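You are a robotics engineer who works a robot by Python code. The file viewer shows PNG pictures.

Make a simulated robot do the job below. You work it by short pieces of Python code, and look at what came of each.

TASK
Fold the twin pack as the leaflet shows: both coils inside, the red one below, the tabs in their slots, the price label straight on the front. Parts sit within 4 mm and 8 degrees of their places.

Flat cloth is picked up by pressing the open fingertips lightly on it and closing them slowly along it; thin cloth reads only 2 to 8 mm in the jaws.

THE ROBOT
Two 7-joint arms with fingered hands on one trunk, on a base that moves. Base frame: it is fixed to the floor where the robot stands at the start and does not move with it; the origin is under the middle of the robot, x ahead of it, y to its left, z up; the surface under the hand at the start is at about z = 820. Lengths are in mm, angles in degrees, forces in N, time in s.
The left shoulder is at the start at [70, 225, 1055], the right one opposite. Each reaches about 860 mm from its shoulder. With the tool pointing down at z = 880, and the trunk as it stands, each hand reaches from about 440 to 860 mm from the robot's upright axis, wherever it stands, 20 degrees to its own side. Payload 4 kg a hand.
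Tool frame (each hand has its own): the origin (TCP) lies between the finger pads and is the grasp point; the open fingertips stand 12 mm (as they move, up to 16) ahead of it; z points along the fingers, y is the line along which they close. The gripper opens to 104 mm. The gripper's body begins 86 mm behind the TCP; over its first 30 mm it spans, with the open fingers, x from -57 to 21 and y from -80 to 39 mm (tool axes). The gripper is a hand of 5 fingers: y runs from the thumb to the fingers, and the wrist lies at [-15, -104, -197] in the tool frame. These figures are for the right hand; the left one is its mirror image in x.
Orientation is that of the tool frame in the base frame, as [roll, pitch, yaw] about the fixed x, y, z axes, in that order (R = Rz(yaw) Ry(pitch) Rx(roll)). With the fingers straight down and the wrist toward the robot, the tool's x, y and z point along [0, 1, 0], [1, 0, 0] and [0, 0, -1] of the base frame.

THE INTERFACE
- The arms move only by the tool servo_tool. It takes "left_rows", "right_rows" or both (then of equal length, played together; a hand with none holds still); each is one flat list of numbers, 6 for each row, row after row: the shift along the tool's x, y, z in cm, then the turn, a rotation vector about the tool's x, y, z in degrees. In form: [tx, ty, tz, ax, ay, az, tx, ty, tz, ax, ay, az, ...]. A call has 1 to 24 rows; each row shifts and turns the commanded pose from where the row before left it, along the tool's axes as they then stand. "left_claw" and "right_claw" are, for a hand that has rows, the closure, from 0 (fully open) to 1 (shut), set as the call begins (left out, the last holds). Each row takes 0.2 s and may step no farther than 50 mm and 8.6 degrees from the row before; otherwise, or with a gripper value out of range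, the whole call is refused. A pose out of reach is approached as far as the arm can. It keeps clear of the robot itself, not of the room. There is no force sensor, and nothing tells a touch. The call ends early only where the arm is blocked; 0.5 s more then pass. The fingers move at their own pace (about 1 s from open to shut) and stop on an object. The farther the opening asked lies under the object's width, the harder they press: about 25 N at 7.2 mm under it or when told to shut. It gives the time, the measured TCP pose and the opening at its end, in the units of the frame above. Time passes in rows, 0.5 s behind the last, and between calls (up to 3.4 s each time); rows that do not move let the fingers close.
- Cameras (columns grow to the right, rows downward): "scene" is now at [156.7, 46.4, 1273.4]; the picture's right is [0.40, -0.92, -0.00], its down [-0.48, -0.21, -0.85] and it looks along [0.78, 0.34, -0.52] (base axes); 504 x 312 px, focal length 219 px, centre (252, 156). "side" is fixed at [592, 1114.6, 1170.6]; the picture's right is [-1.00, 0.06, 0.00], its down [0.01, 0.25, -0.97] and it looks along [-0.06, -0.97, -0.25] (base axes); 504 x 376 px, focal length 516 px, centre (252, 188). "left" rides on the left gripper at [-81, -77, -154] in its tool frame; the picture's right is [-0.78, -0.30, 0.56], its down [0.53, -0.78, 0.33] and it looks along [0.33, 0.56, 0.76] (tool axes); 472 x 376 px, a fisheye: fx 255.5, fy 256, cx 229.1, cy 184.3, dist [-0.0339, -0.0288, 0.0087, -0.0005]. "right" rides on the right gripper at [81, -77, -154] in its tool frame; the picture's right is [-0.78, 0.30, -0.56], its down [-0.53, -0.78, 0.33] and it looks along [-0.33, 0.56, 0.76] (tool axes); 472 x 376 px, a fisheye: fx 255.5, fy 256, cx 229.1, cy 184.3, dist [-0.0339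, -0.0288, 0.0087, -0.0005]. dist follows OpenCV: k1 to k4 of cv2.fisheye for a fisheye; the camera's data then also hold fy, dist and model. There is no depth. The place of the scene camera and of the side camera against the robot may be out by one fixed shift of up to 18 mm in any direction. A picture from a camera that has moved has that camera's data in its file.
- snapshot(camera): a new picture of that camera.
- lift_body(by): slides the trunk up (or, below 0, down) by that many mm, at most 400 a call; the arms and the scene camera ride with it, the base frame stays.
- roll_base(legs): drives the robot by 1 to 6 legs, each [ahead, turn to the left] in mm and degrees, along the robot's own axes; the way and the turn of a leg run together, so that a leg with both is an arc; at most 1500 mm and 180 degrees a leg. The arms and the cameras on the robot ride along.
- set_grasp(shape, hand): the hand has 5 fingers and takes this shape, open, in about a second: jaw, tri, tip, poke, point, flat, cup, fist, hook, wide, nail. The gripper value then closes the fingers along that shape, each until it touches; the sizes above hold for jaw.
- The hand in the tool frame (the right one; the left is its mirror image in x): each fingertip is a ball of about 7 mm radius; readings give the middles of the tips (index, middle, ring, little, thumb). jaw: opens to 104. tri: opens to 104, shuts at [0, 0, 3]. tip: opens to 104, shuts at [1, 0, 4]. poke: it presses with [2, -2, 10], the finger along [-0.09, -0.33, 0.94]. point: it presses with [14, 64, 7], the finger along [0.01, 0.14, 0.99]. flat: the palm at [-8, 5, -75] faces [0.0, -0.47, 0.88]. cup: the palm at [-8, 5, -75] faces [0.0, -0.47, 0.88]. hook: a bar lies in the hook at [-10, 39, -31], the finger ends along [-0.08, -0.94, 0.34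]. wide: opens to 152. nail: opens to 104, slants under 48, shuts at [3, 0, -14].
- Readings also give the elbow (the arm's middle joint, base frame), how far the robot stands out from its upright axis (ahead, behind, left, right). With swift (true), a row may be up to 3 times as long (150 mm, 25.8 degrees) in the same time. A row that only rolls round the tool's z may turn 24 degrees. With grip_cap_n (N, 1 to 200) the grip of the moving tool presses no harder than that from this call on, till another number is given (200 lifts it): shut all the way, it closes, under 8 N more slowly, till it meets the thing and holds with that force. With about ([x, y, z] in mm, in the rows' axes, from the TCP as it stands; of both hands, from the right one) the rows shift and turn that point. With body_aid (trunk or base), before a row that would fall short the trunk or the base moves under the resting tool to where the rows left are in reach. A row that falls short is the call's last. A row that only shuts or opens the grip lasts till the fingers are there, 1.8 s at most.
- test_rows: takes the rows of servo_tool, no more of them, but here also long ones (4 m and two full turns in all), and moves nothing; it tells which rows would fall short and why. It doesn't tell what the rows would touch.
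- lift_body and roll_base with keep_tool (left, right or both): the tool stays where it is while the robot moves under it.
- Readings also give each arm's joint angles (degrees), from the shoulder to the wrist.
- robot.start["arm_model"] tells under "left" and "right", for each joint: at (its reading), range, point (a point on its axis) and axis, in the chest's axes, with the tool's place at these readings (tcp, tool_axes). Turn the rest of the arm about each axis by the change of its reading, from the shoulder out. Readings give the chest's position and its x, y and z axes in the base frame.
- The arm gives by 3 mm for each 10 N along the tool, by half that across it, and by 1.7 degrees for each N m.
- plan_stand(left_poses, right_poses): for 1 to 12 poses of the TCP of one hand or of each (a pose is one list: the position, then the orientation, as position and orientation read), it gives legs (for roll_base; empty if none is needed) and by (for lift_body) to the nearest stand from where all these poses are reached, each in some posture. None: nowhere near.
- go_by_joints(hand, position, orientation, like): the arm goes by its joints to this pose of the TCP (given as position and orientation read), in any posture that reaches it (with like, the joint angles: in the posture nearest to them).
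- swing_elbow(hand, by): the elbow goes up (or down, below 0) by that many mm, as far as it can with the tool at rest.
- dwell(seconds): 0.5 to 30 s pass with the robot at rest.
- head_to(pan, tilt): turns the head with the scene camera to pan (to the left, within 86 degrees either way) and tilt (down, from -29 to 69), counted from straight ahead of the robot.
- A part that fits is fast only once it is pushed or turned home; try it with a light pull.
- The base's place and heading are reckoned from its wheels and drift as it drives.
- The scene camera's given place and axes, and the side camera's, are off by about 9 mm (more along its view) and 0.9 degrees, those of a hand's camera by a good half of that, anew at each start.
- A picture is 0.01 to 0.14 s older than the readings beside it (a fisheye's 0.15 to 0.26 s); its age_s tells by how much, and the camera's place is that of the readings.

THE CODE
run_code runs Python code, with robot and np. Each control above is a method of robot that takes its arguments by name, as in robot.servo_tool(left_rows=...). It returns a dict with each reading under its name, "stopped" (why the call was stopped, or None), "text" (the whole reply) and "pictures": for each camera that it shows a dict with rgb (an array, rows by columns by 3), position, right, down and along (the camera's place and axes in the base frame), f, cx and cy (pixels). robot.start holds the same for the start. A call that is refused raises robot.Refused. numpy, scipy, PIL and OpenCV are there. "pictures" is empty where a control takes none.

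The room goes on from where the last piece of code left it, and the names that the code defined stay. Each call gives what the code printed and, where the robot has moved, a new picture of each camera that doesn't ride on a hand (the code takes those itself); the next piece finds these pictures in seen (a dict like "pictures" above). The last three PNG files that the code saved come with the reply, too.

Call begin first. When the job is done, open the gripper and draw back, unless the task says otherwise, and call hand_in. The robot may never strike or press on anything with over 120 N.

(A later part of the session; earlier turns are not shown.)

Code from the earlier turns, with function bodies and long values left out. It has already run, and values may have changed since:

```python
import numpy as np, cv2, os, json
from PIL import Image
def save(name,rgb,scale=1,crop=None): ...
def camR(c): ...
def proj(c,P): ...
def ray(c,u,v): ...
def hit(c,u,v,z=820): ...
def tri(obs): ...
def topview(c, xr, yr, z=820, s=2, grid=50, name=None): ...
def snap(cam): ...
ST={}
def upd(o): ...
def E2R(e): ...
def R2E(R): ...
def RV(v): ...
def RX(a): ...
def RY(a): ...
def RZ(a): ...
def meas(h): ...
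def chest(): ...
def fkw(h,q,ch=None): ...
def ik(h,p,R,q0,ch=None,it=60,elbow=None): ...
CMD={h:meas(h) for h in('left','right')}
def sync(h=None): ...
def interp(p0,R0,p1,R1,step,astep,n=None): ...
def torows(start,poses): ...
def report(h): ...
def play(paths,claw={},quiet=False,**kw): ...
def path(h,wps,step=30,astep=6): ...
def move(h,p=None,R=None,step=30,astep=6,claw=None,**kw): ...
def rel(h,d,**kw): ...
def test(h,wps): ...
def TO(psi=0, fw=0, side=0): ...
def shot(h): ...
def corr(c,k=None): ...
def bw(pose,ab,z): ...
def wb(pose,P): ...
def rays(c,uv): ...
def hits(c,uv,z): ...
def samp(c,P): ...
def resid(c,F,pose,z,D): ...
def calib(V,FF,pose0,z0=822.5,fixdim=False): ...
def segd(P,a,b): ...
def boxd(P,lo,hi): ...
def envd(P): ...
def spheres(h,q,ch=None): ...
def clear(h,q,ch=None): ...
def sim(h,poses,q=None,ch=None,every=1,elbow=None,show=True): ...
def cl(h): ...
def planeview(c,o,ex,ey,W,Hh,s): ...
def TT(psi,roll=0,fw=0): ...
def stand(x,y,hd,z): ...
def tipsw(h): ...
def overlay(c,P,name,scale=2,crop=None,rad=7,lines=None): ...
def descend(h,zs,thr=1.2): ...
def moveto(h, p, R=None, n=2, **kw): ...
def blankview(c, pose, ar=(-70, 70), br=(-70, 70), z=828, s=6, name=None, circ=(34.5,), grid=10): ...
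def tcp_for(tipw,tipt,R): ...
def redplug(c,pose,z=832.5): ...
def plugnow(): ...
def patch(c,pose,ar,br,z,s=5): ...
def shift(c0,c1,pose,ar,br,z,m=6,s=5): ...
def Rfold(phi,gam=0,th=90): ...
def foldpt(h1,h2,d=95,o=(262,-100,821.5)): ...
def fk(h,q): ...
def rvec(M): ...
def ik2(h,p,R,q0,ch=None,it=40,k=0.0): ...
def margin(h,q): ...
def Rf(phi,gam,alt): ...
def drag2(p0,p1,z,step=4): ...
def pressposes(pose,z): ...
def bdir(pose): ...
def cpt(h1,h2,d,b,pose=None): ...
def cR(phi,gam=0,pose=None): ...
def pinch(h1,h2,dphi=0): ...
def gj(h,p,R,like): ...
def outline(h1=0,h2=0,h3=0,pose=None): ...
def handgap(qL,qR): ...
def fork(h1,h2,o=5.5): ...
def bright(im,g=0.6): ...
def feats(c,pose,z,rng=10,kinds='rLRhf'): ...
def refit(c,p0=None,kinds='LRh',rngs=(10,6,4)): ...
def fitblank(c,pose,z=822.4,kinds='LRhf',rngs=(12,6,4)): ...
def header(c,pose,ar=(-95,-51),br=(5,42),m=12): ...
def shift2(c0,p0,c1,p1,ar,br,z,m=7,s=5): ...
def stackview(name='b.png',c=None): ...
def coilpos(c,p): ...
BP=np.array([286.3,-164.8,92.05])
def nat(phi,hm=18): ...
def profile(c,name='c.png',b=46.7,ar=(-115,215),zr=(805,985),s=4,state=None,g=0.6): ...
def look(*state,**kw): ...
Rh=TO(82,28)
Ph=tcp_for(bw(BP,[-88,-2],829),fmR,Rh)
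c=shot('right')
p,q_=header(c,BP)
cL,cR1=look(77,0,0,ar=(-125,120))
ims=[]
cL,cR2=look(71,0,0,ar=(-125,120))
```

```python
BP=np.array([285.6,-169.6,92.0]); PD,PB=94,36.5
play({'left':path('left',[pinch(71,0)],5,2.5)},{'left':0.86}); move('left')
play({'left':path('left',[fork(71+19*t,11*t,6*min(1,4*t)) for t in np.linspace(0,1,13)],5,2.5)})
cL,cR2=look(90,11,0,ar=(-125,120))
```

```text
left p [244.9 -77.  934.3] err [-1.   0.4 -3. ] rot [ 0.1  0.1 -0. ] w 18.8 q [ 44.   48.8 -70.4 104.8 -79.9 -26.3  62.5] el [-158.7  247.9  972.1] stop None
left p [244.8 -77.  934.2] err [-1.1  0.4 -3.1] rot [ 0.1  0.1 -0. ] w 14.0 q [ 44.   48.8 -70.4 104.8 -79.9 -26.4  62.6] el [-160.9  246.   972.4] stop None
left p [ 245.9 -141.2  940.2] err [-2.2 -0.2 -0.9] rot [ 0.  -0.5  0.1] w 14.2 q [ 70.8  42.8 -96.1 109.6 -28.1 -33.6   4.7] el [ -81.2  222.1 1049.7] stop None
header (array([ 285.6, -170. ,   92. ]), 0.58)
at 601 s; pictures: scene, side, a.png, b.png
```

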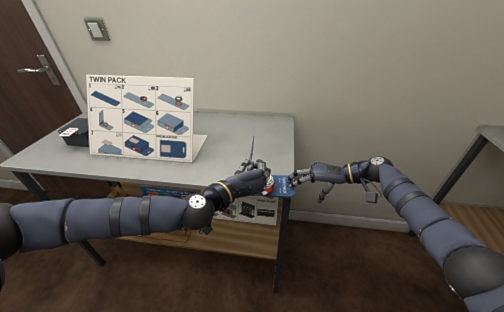

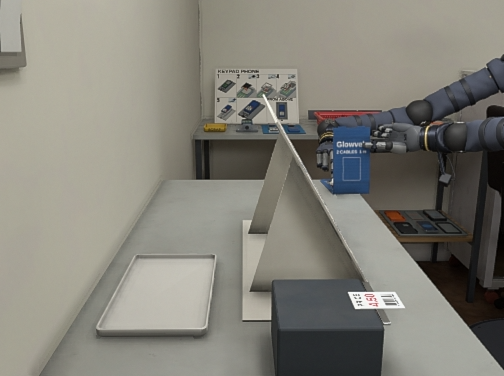

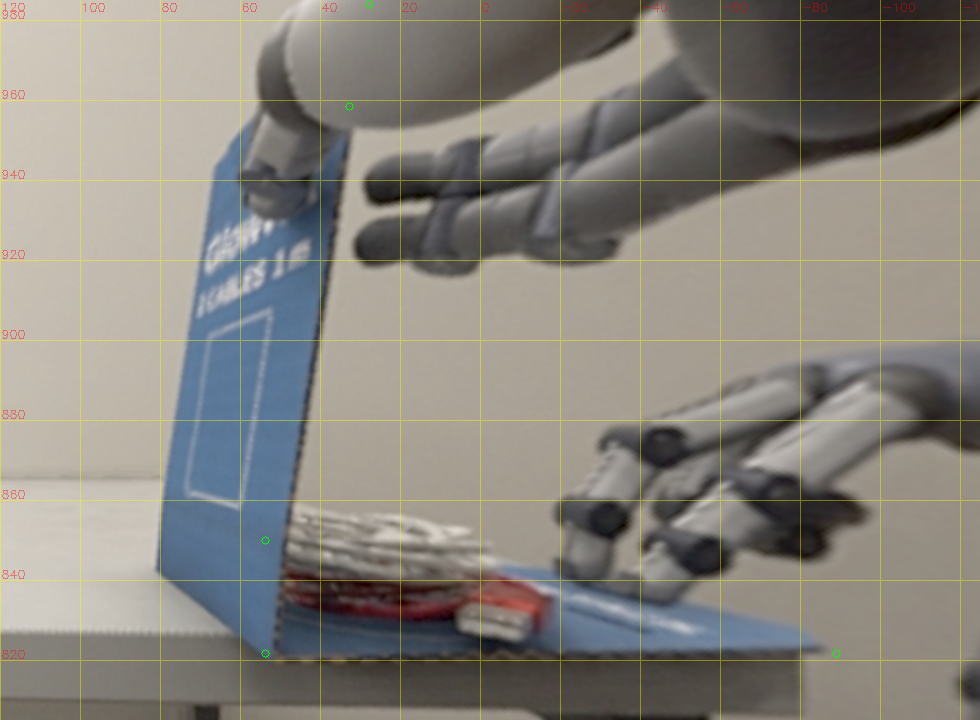

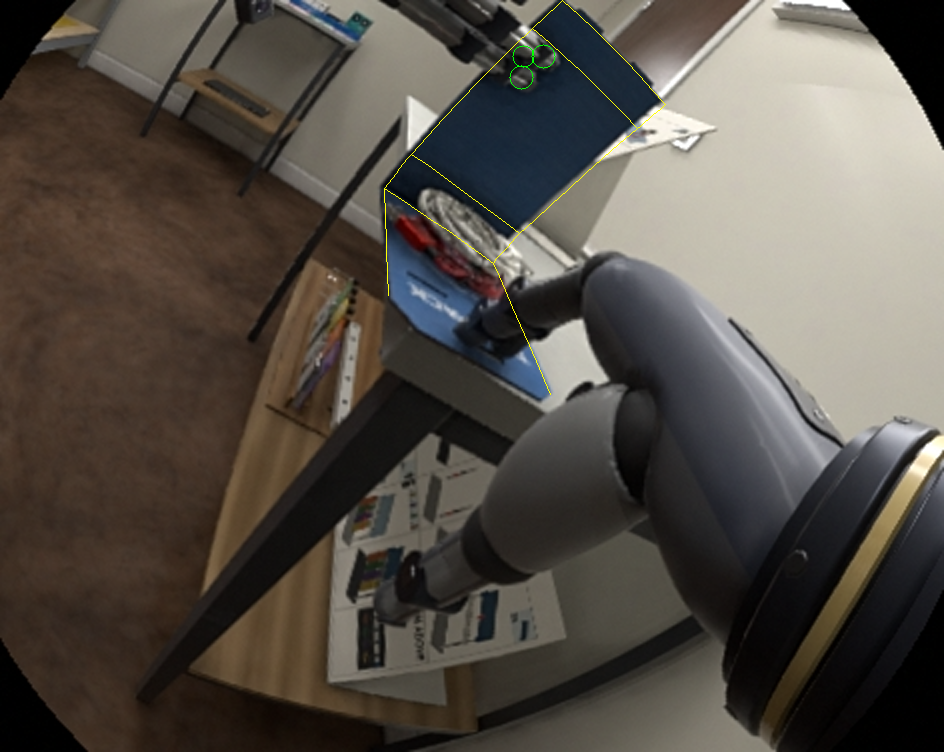

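```python
play({'left':path('left',[fork(95+12*t,4+8*t,6) for t in np.linspace(0,1,11)],5,2.5)})
play({'left':[pinch(107,12)]},{'left':1.0},grip_cap_n=18); move('left'); print(ST['left_fingertips'])
cL,cR2=look(107,12,0,ar=(-125,120))
```

```text
left p [ 247.7 -174.9  927.1] err [-1.6  1.3 -0.9] rot [ 0.  -0.1  0.1] w 14.2 q [  84.2   33.2 -109.1  108.6   -8.2  -42.7  -13.3] el [ -37.9  181.4 1096.5] stop None
left p [ 247.7 -171.6  928.9] err [-1.4 -0.6 -2. ] rot [-0.1 -0.1 -0. ] w 0.0 q [  84.7   34.1 -109.1  109.3   -7.9  -42.4  -13.5] el [ -41.2  183.7 1100.4] stop None
left p [ 247.9 -171.9  929.9] err [-1.2 -0.9 -1. ] rot [ 0.  -0.1  0.1] w 0.0 q [  84.7   34.1 -109.1  109.2   -7.9  -42.4  -13.5] el [ -41.8  184.  1098. ] stop None
[[-9.1, 6.6, 4.0], [7.3, 6.5, 4.1], [24.5, -7.1, -60.2], [36.7, -8.2, -66.7], [-1.1, -5.4, 3.4]]
header (array([ 285.2, -170.8,   92. ]), 0.58)
at 606 s; pictures: scene, side, a.png, b.png
```

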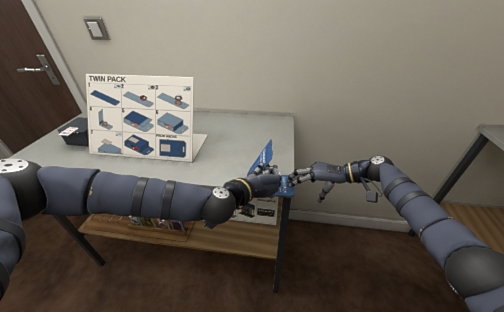

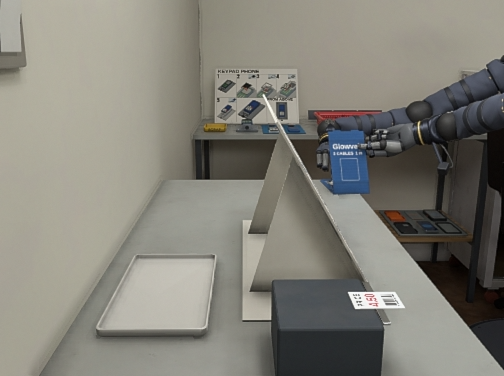

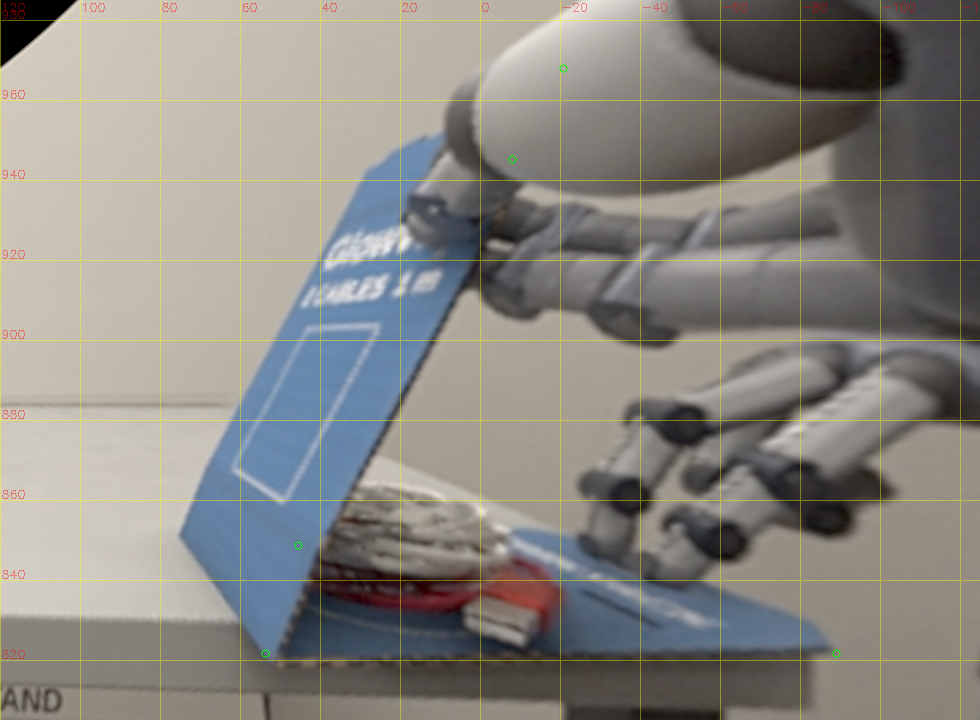

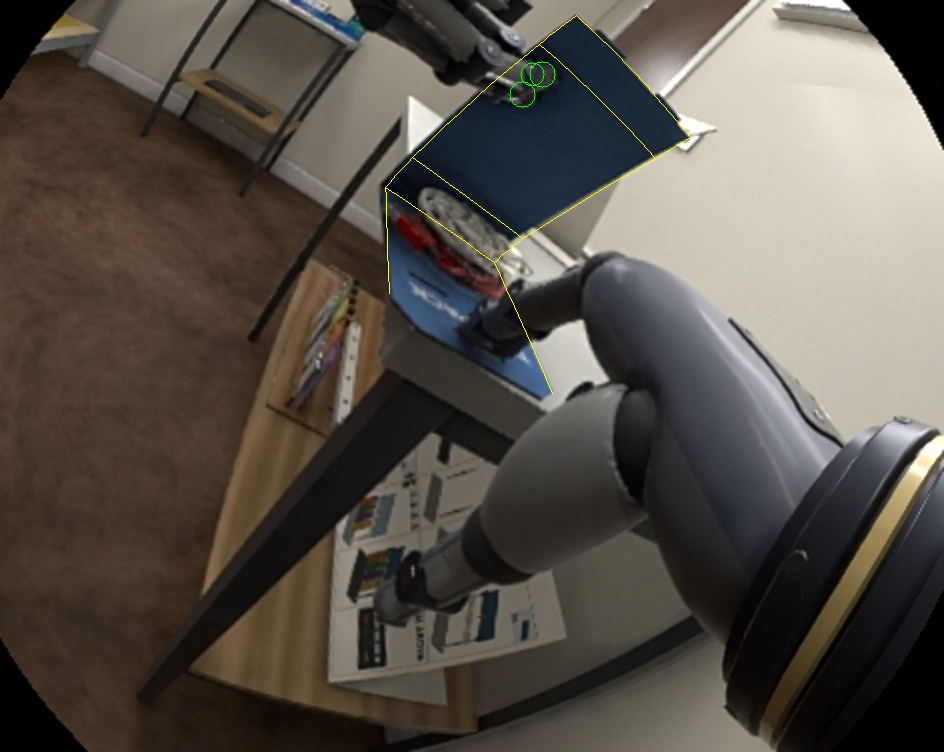

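```python
def arc(a,b,n): return [pinch(a[0]+(b[0]-a[0])*t,a[1]+(b[1]-a[1])*t) for t in np.linspace(0,1,n+1)[1:]]
play({'left':arc((107,12),(98,36),12)}); print(ST['left_fingertips'])
cL,cR2=look(98,36,0,ar=(-125,120))
```

```text
left p [ 248.3 -188.3  916.3] err [-1.4 -2.  -1. ] rot [-0.2 -0.5 -0.2] w 0.0 q [  91.3   25.9 -116.6  107.     4.2  -48.5  -24.7] el [ -13.9  143.2 1131.1] stop None
[[-9.1, 6.6, 4.0], [6.1, 6.7, 2.8], [25.5, -4.7, -65.9], [36.7, -6.2, -71.8], [-0.6, -5.3, 2.8]]
header (array([ 284.3, -172.4,   92. ]), 0.56)
at 610 s; pictures: scene, side, a.png, b.png
```

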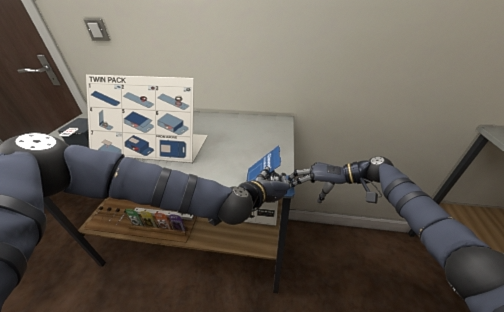

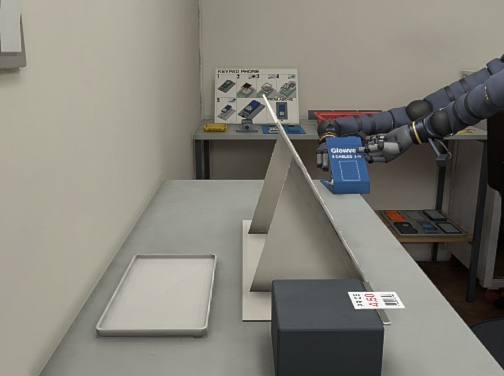

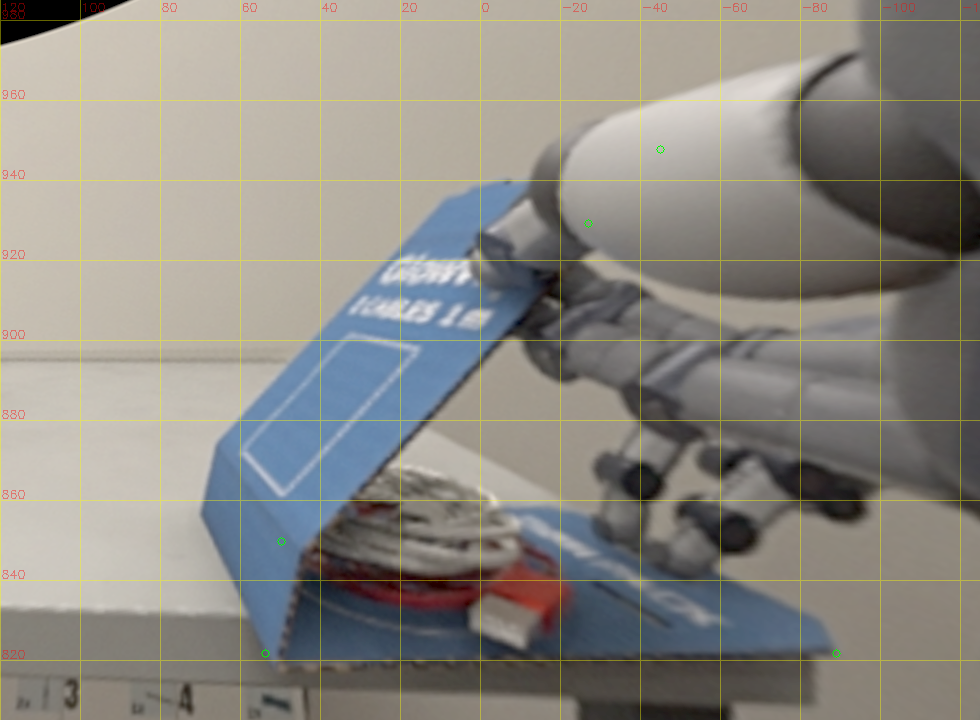

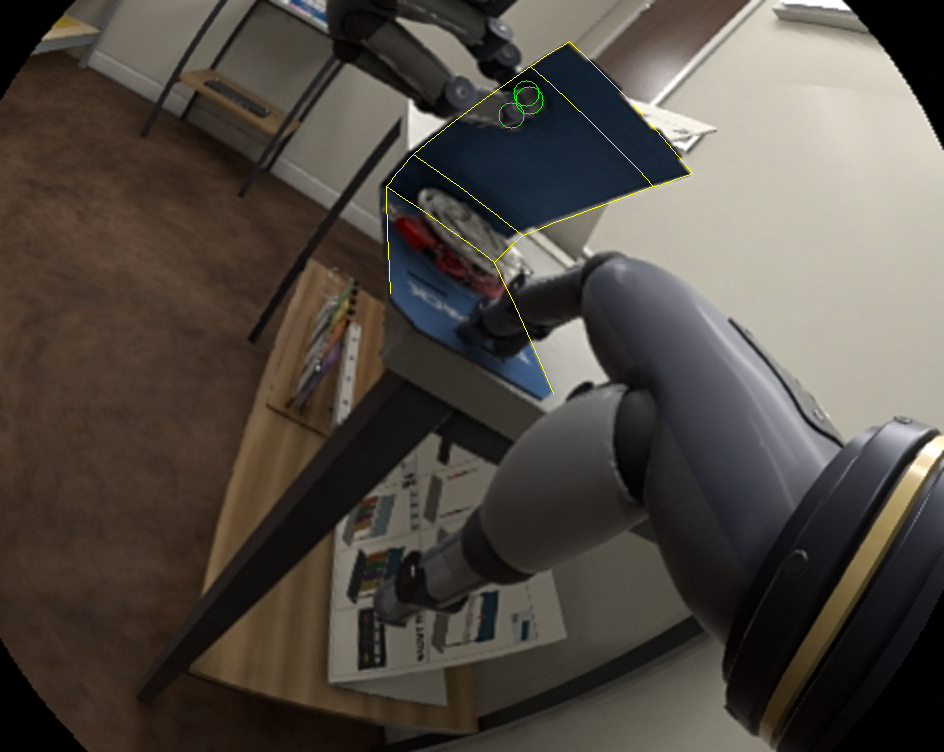

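```python
BP=np.array([285.6,-170.6,92.0]); Z0=822.2
play({'left':arc((98,36),(86,62),13)}); print(ST['left_fingertips'])
cL,cR2=look(86,62,0,ar=(-125,120))
```

```text
left p [ 247.6 -196.   899.4] err [-2.4 -0.1 -0.8] rot [ 0.  -0.2 -0.1] w 0.0 q [  96.3   17.5 -123.2  103.7   15.2  -53.1  -33.3] el [  -0.1   97.8 1159. ] stop None
[[-9.1, 6.6, 4.0], [6.9, 5.8, 2.5], [25.5, -4.7, -65.9], [36.7, -6.2, -71.8], [-0.6, -4.5, 2.7]]
header (array([ 284.2, -172. ,   92. ]), 0.56)
at 614 s; pictures: scene, side, a.png, b.png
```

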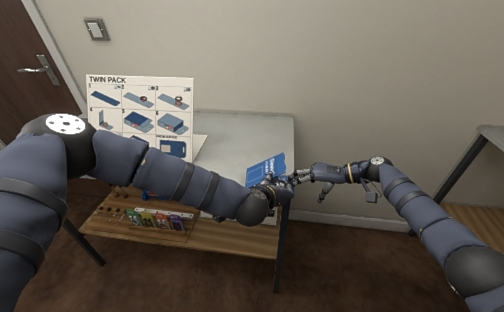

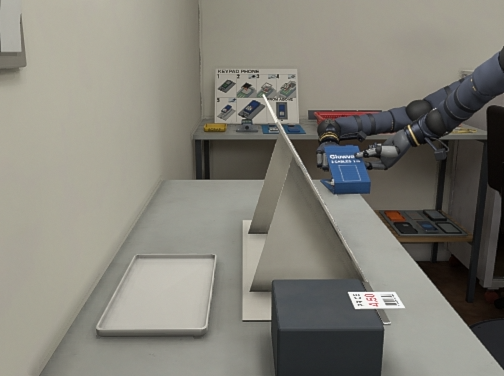

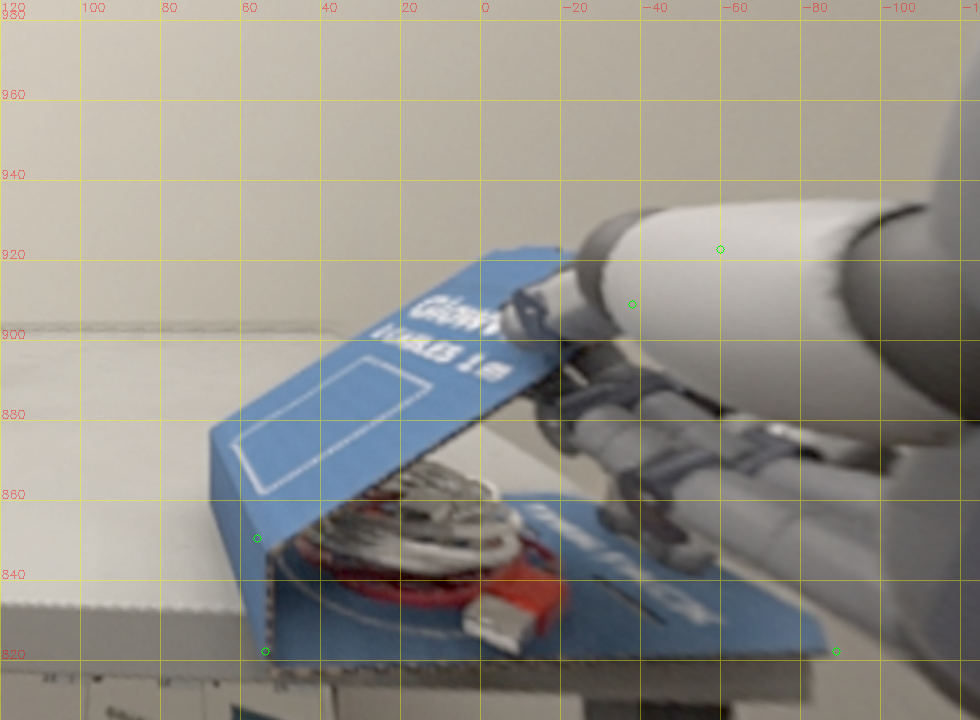

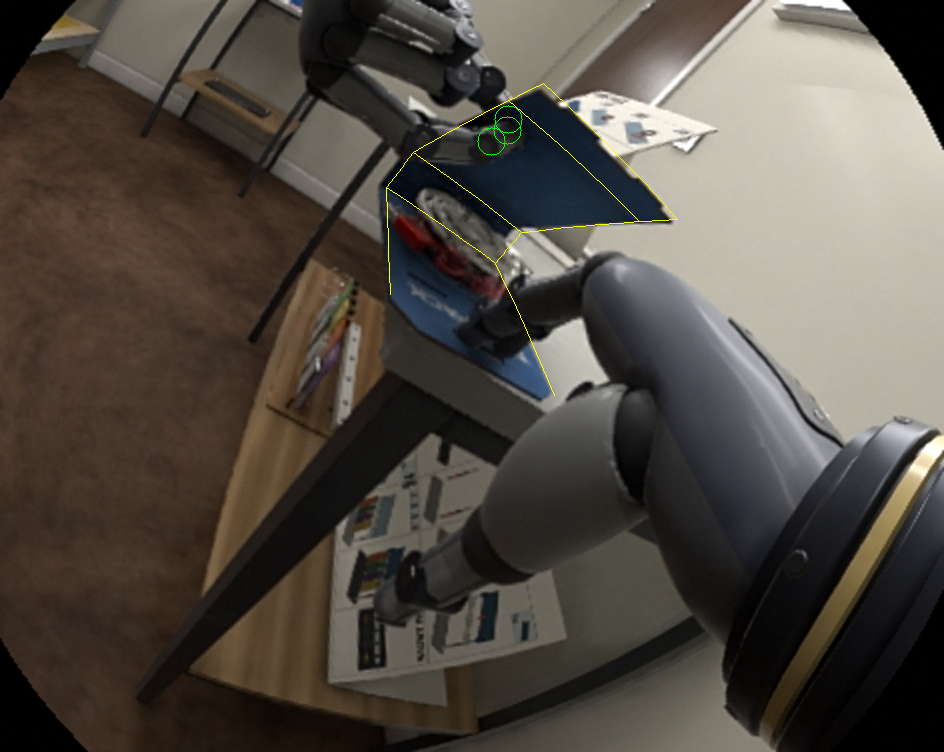

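```python
PB=35.5
play({'left':arc((86,62),(72,87),13)}); print(ST['left_fingertips'])
cL,cR2=look(72,87,0,ar=(-125,120))
```

```text
left p [ 249.7 -197.6  882.5] err [-1.3 -0.5 -0.3] rot [0.2 0.  0.1] w 0.0 q [  95.7   12.9 -124.2  100.5   22.2  -57.7  -43.6] el [   6.7   74.1 1156.4] stop None
[[-9.1, 6.6, 4.0], [6.9, 5.8, 2.5], [25.5, -4.7, -65.9], [36.7, -6.2, -71.8], [-0.6, -4.5, 2.7]]
header (array([ 284.4, -172. ,   92. ]), 0.53)
at 618 s; pictures: scene, side, a.png, b.png
```

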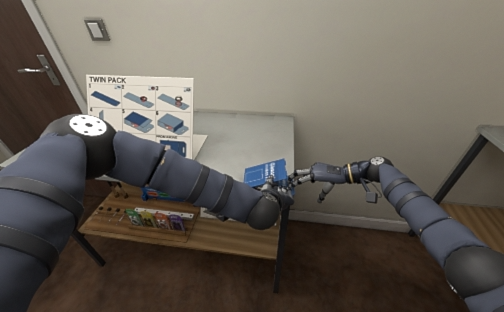

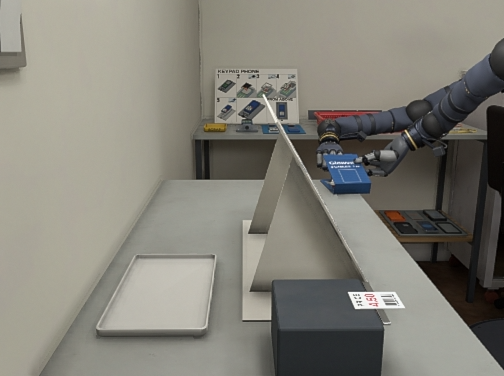

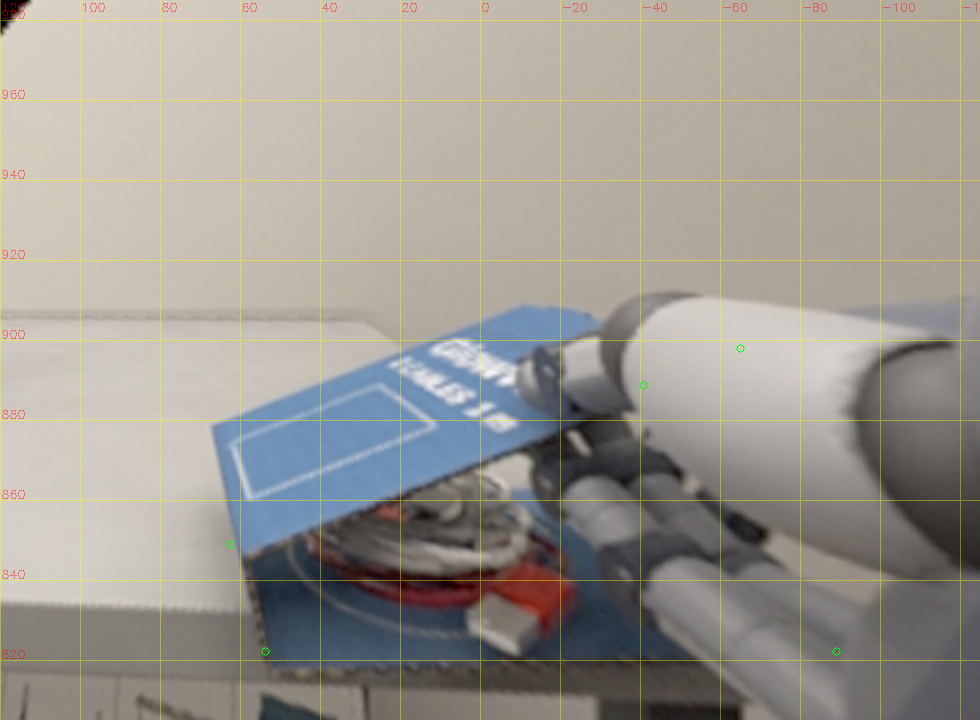

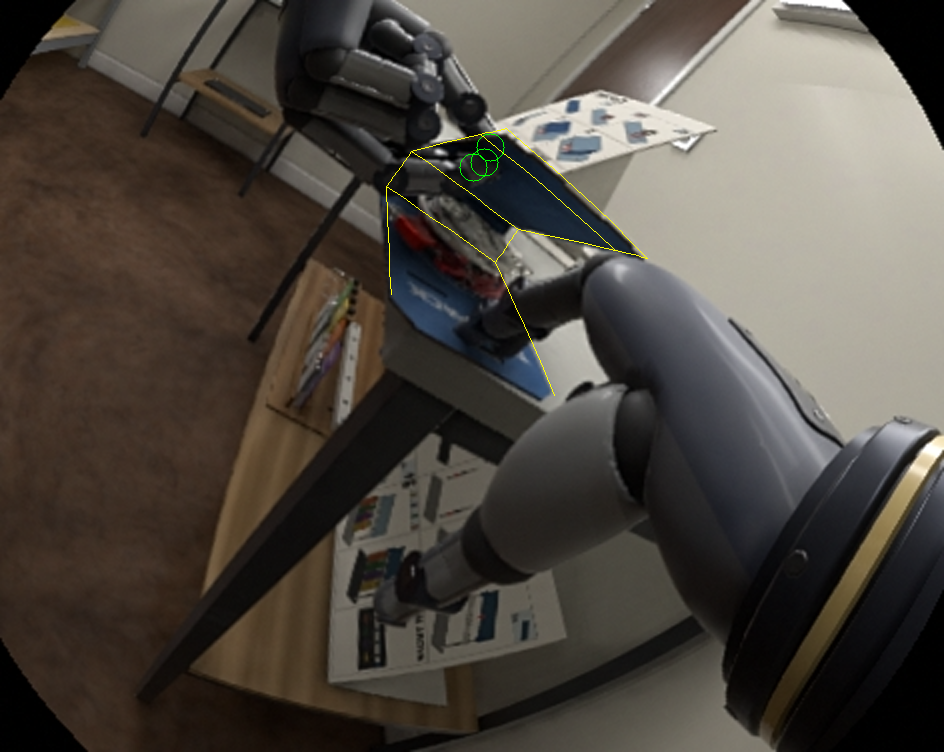

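```python
play({'left':arc((72,87),(48,112),12)}); print(ST['left_fingertips'])
cL,cR2=look(48,112,0,ar=(-125,120))
```

```text
left p [ 249.  -188.7  875.3] err [-1.7 -1.2 -0. ] rot [-0.1 -0.3 -0.2] w 0.0 q [  95.1   13.9 -125.1  100.8   20.7  -57.7  -43.6] el [   3.7   81.1 1150.2] stop None
[[-9.1, 6.6, 4.0], [6.9, 5.8, 2.5], [25.5, -4.7, -65.9], [36.7, -6.2, -71.8], [-0.6, -4.5, 2.7]]
header (array([ 284.2, -172. ,   92. ]), 0.53)
at 622 s; pictures: scene, side, a.png, b.png
```

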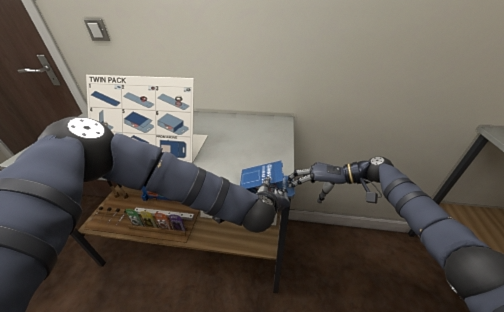

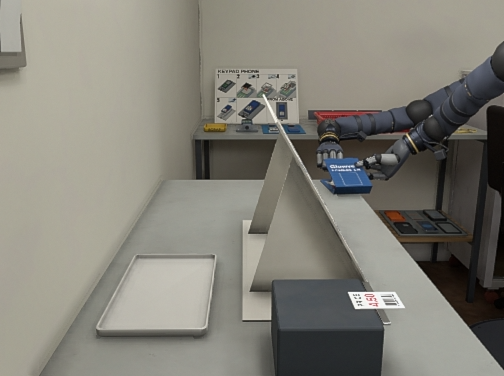

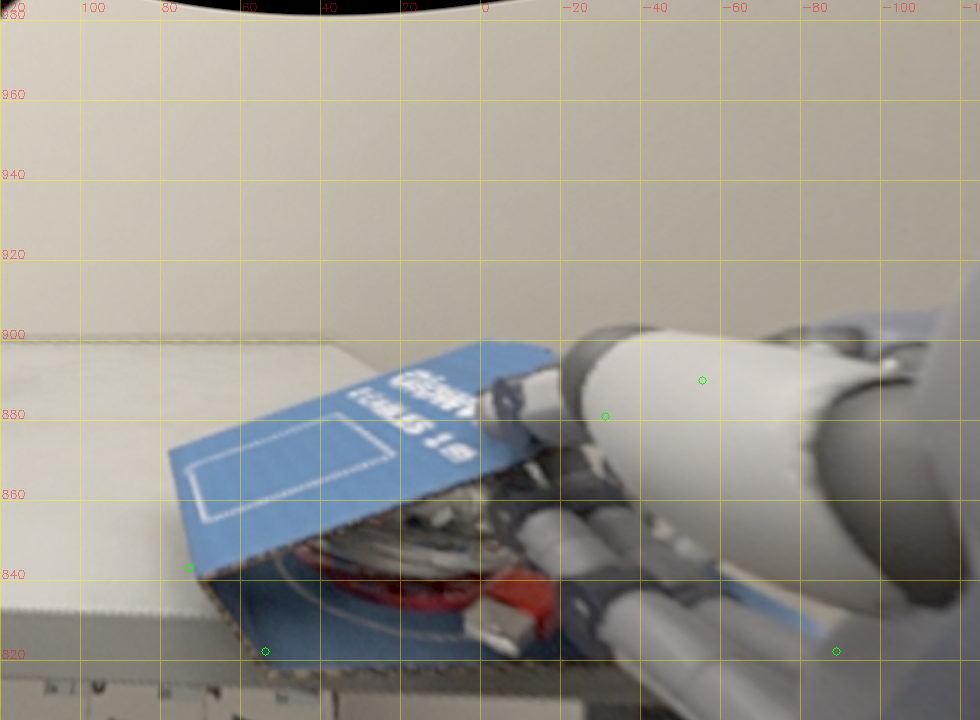

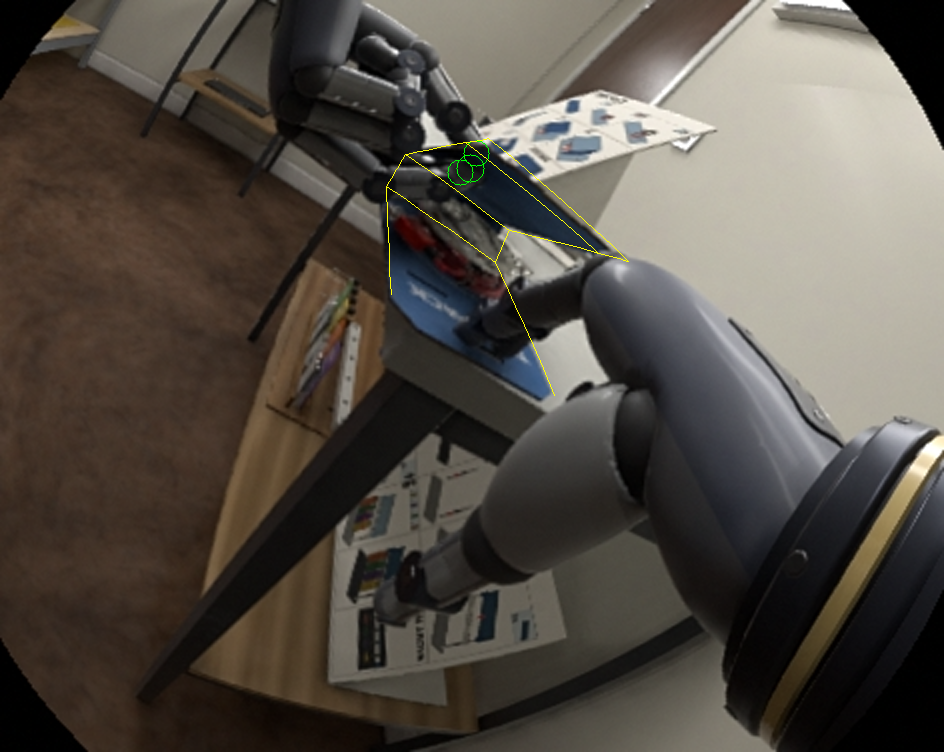

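```python
play({'left':arc((48,112),(70,78),12)})
move('left',claw=0.8); move('left')
cL,cR2=look(72,76,0,ar=(-125,120))
```

```text
left p [ 248.1 -188.4  897.1] err [-2.6 -0.3 -1.5] rot [ 0.3 -0.4  0.1] w 0.0 q [  93.6   19.9 -120.3  104.1   14.4  -53.9  -36.9] el [  -5.9  108.9 1146.6] stop None
left p [ 248.5 -188.2  897.1] err [-2.2 -0.1 -1.5] rot [ 0.2 -0.3  0.1] w 21.4 q [  93.6   20.  -120.3  104.1   14.4  -53.9  -36.9] el [  -5.9  108.9 1146.6] stop None
left p [ 248.5 -188.3  897.1] err [-2.2 -0.2 -1.5] rot [ 0.2 -0.3  0.1] w 21.4 q [  93.6   19.9 -120.3  104.1   14.4  -53.9  -36.9] el [  -5.9  108.9 1146.6] stop None
header (array([ 284.4, -172. ,   92. ]), 0.55)
at 628 s; pictures: scene, side, a.png, b.png
```

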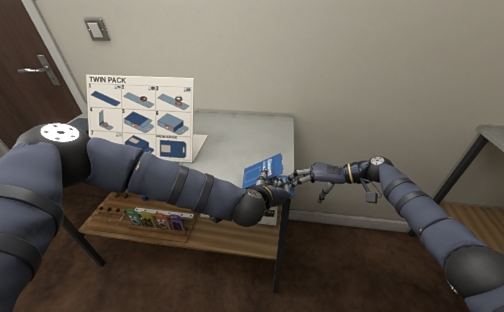

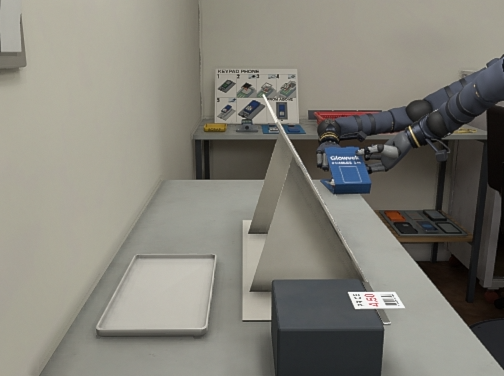

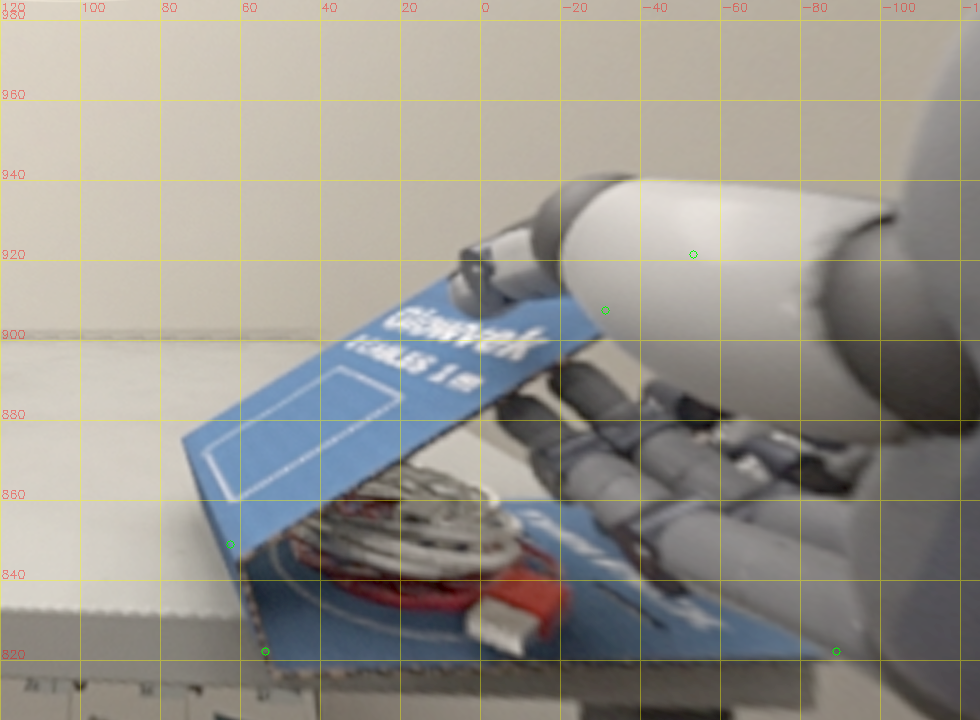

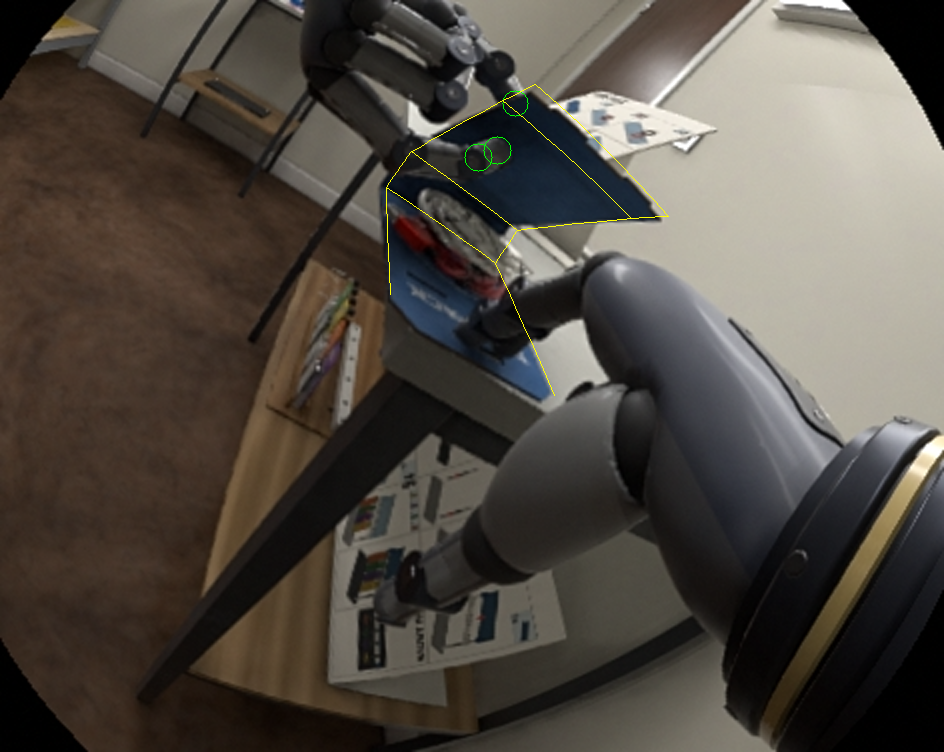

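```python
PD=80
p_,R_=pinch(71,77); move('left',p_,R_,step=4)
move('left',claw=1.0,grip_cap_n=18); move('left'); print(ST['left_fingertips'])
rel('right',[0,-1,9],step=2); rel('right',[0,-25,25],step=8)
c=shot('right'); overlay(c,tipsw('left')[[0,1,4]],'b.png',2,lines=outline(72,76,0)); print(header(c,BP,br=(-40,40),ar=(-97,-51)))
save('a.png',blankview(corr(c),BP,(-115,60),(-65,65),z=822.4,s=5,circ=(37.2,)))
```

```text
left p [ 249.4 -175.6  891.2] err [-0.9  1.1 -0.1] rot [ 0.2 -0.4  0.1] w 21.4 q [  93.    21.6 -120.8  104.7   12.6  -53.3  -36.6] el [  -8.2  119.4 1140.7] stop None
left p [ 248.9 -176.2  890.6] err [-1.4  0.5 -0.7] rot [ 0.2 -0.3  0.1] w 0.2 q [  92.9   21.6 -120.8  104.5   12.6  -53.1  -36.6] el [  -8.2  119.4 1140.7] stop None
left p [ 248.8 -176.4  890.6] err [-1.5  0.3 -0.7] rot [ 0.2 -0.3  0. ] w 0.2 q [  92.9   21.6 -120.8  104.5   12.6  -53.1  -36.6] el [  -8.2  119.4 1140.7] stop None
[[-9.2, 4.2, 3.1], [11.5, 5.1, 2.2], [25.8, -5.8, -65.3], [35.4, -6.9, -70.3], [0.1, -6.4, 1.6]]
right p [ 283.  -307.8  807. ] err [-0.3 -1.5 -2.1] rot [-0.   0.   0.1] w 100.3 q [ 56.2  21.2 -44.7  42.4 111.8 -70.1 -85.7] el [ -30.4 -540.3  971. ] stop None
right p [ 284.2 -331.8  833. ] err [ 0.9 -0.5 -1.1] rot [-0.   0.   0.1] w 102.8 q [ 57.1  24.5 -43.6  45.2 112.  -72.6 -83.3] el [ -33.7 -562.9  983. ] stop None
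(array([ 286.6, -170. ,   92. ]), 0.51)
at 635 s; pictures: scene, side, b.png, a.png
```

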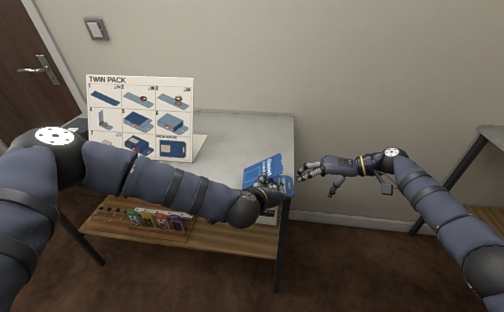

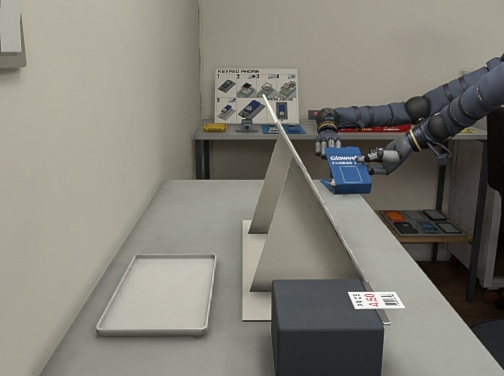

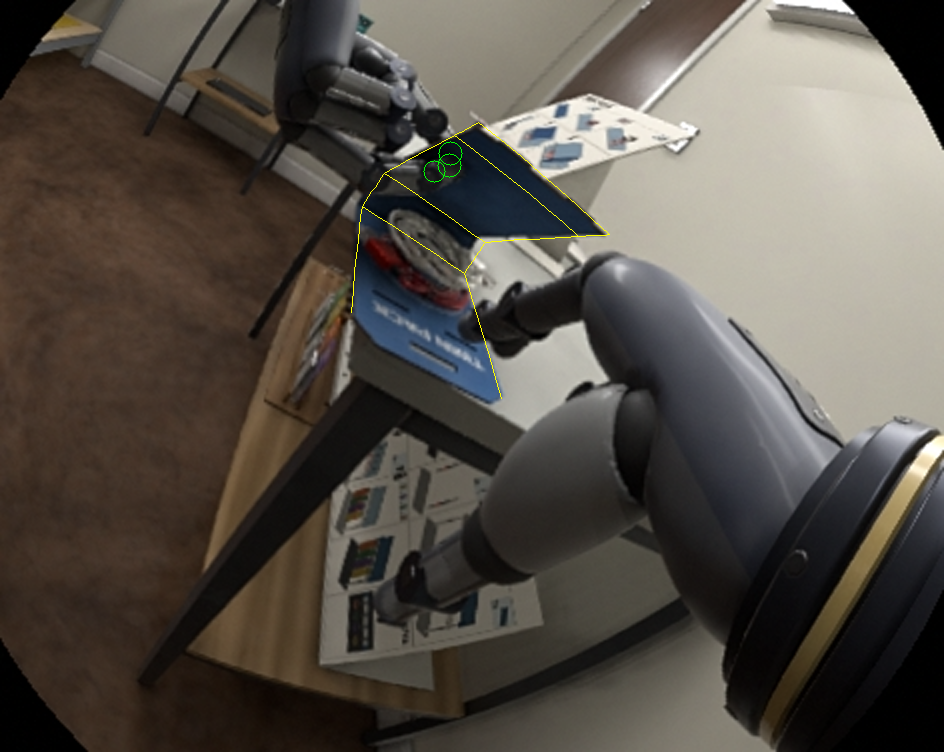

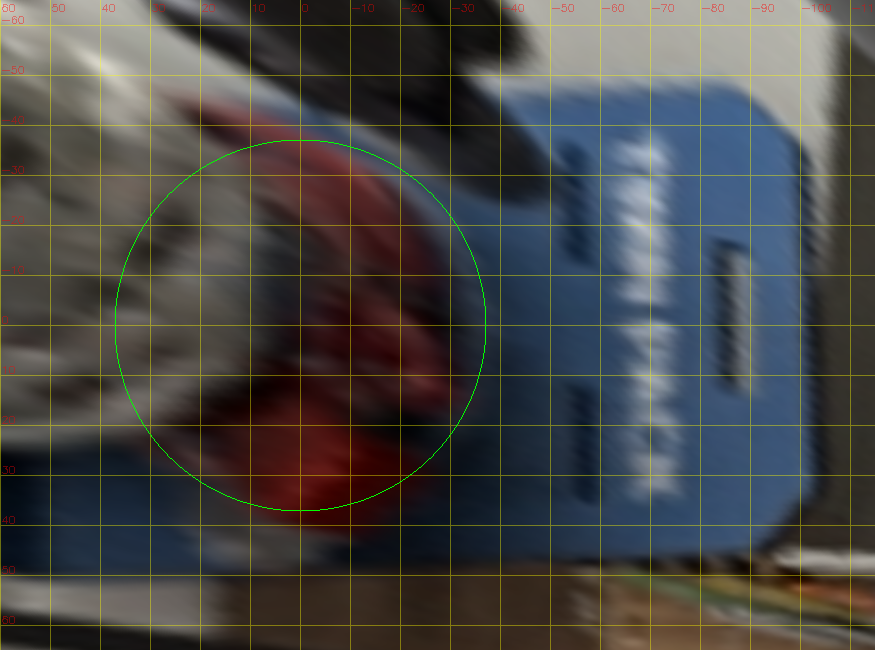

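```python
import inspect
cL,cRr=look(71,77,0)
sc=snap('scene'); 
im=np.asarray(sc['rgb']).astype(np.uint8)
cv2_im=cv2.resize(im,None,fx=2,fy=2,interpolation=cv2.INTER_CUBIC)
Image.fromarray(cv2_im).save('c.png')
report('left');report('right'); print(ST['left_joint angles'],ST['right_joint angles'])
import glob; print(sorted(glob.glob('*.png')))
```

```text
header (array([ 287.5, -166.5,   92. ]), 0.59)
left p [ 249.  -176.5  890.1] err [-1.3  0.2 -1.2] rot [ 0.3 -0.2  0.3] w 0.2 q [  92.9   21.6 -120.8  104.6   12.6  -53.2  -36.5] el [  -8.2  119.4 1140.7] stop None
right p [ 284.1 -331.4  832.7] err [ 0.8 -0.1 -1.4] rot [-0.1 -0.1  0.1] w 102.8 q [ 57.1  24.5 -43.6  45.2 112.  -72.6 -83.3] el [ -33.7 -562.9  983. ] stop None
[92.9, 21.6, -120.8, 104.6, 12.6, -53.2, -36.5] [57.1, 24.5, -43.6, 45.2, 112.0, -72.6, -83.3]
['a.png', 'b.png', 'c.png', 'l.png', 'r.png', 't.png']
at 636 s; pictures: scene, side, a.png, b.png, c.png
```

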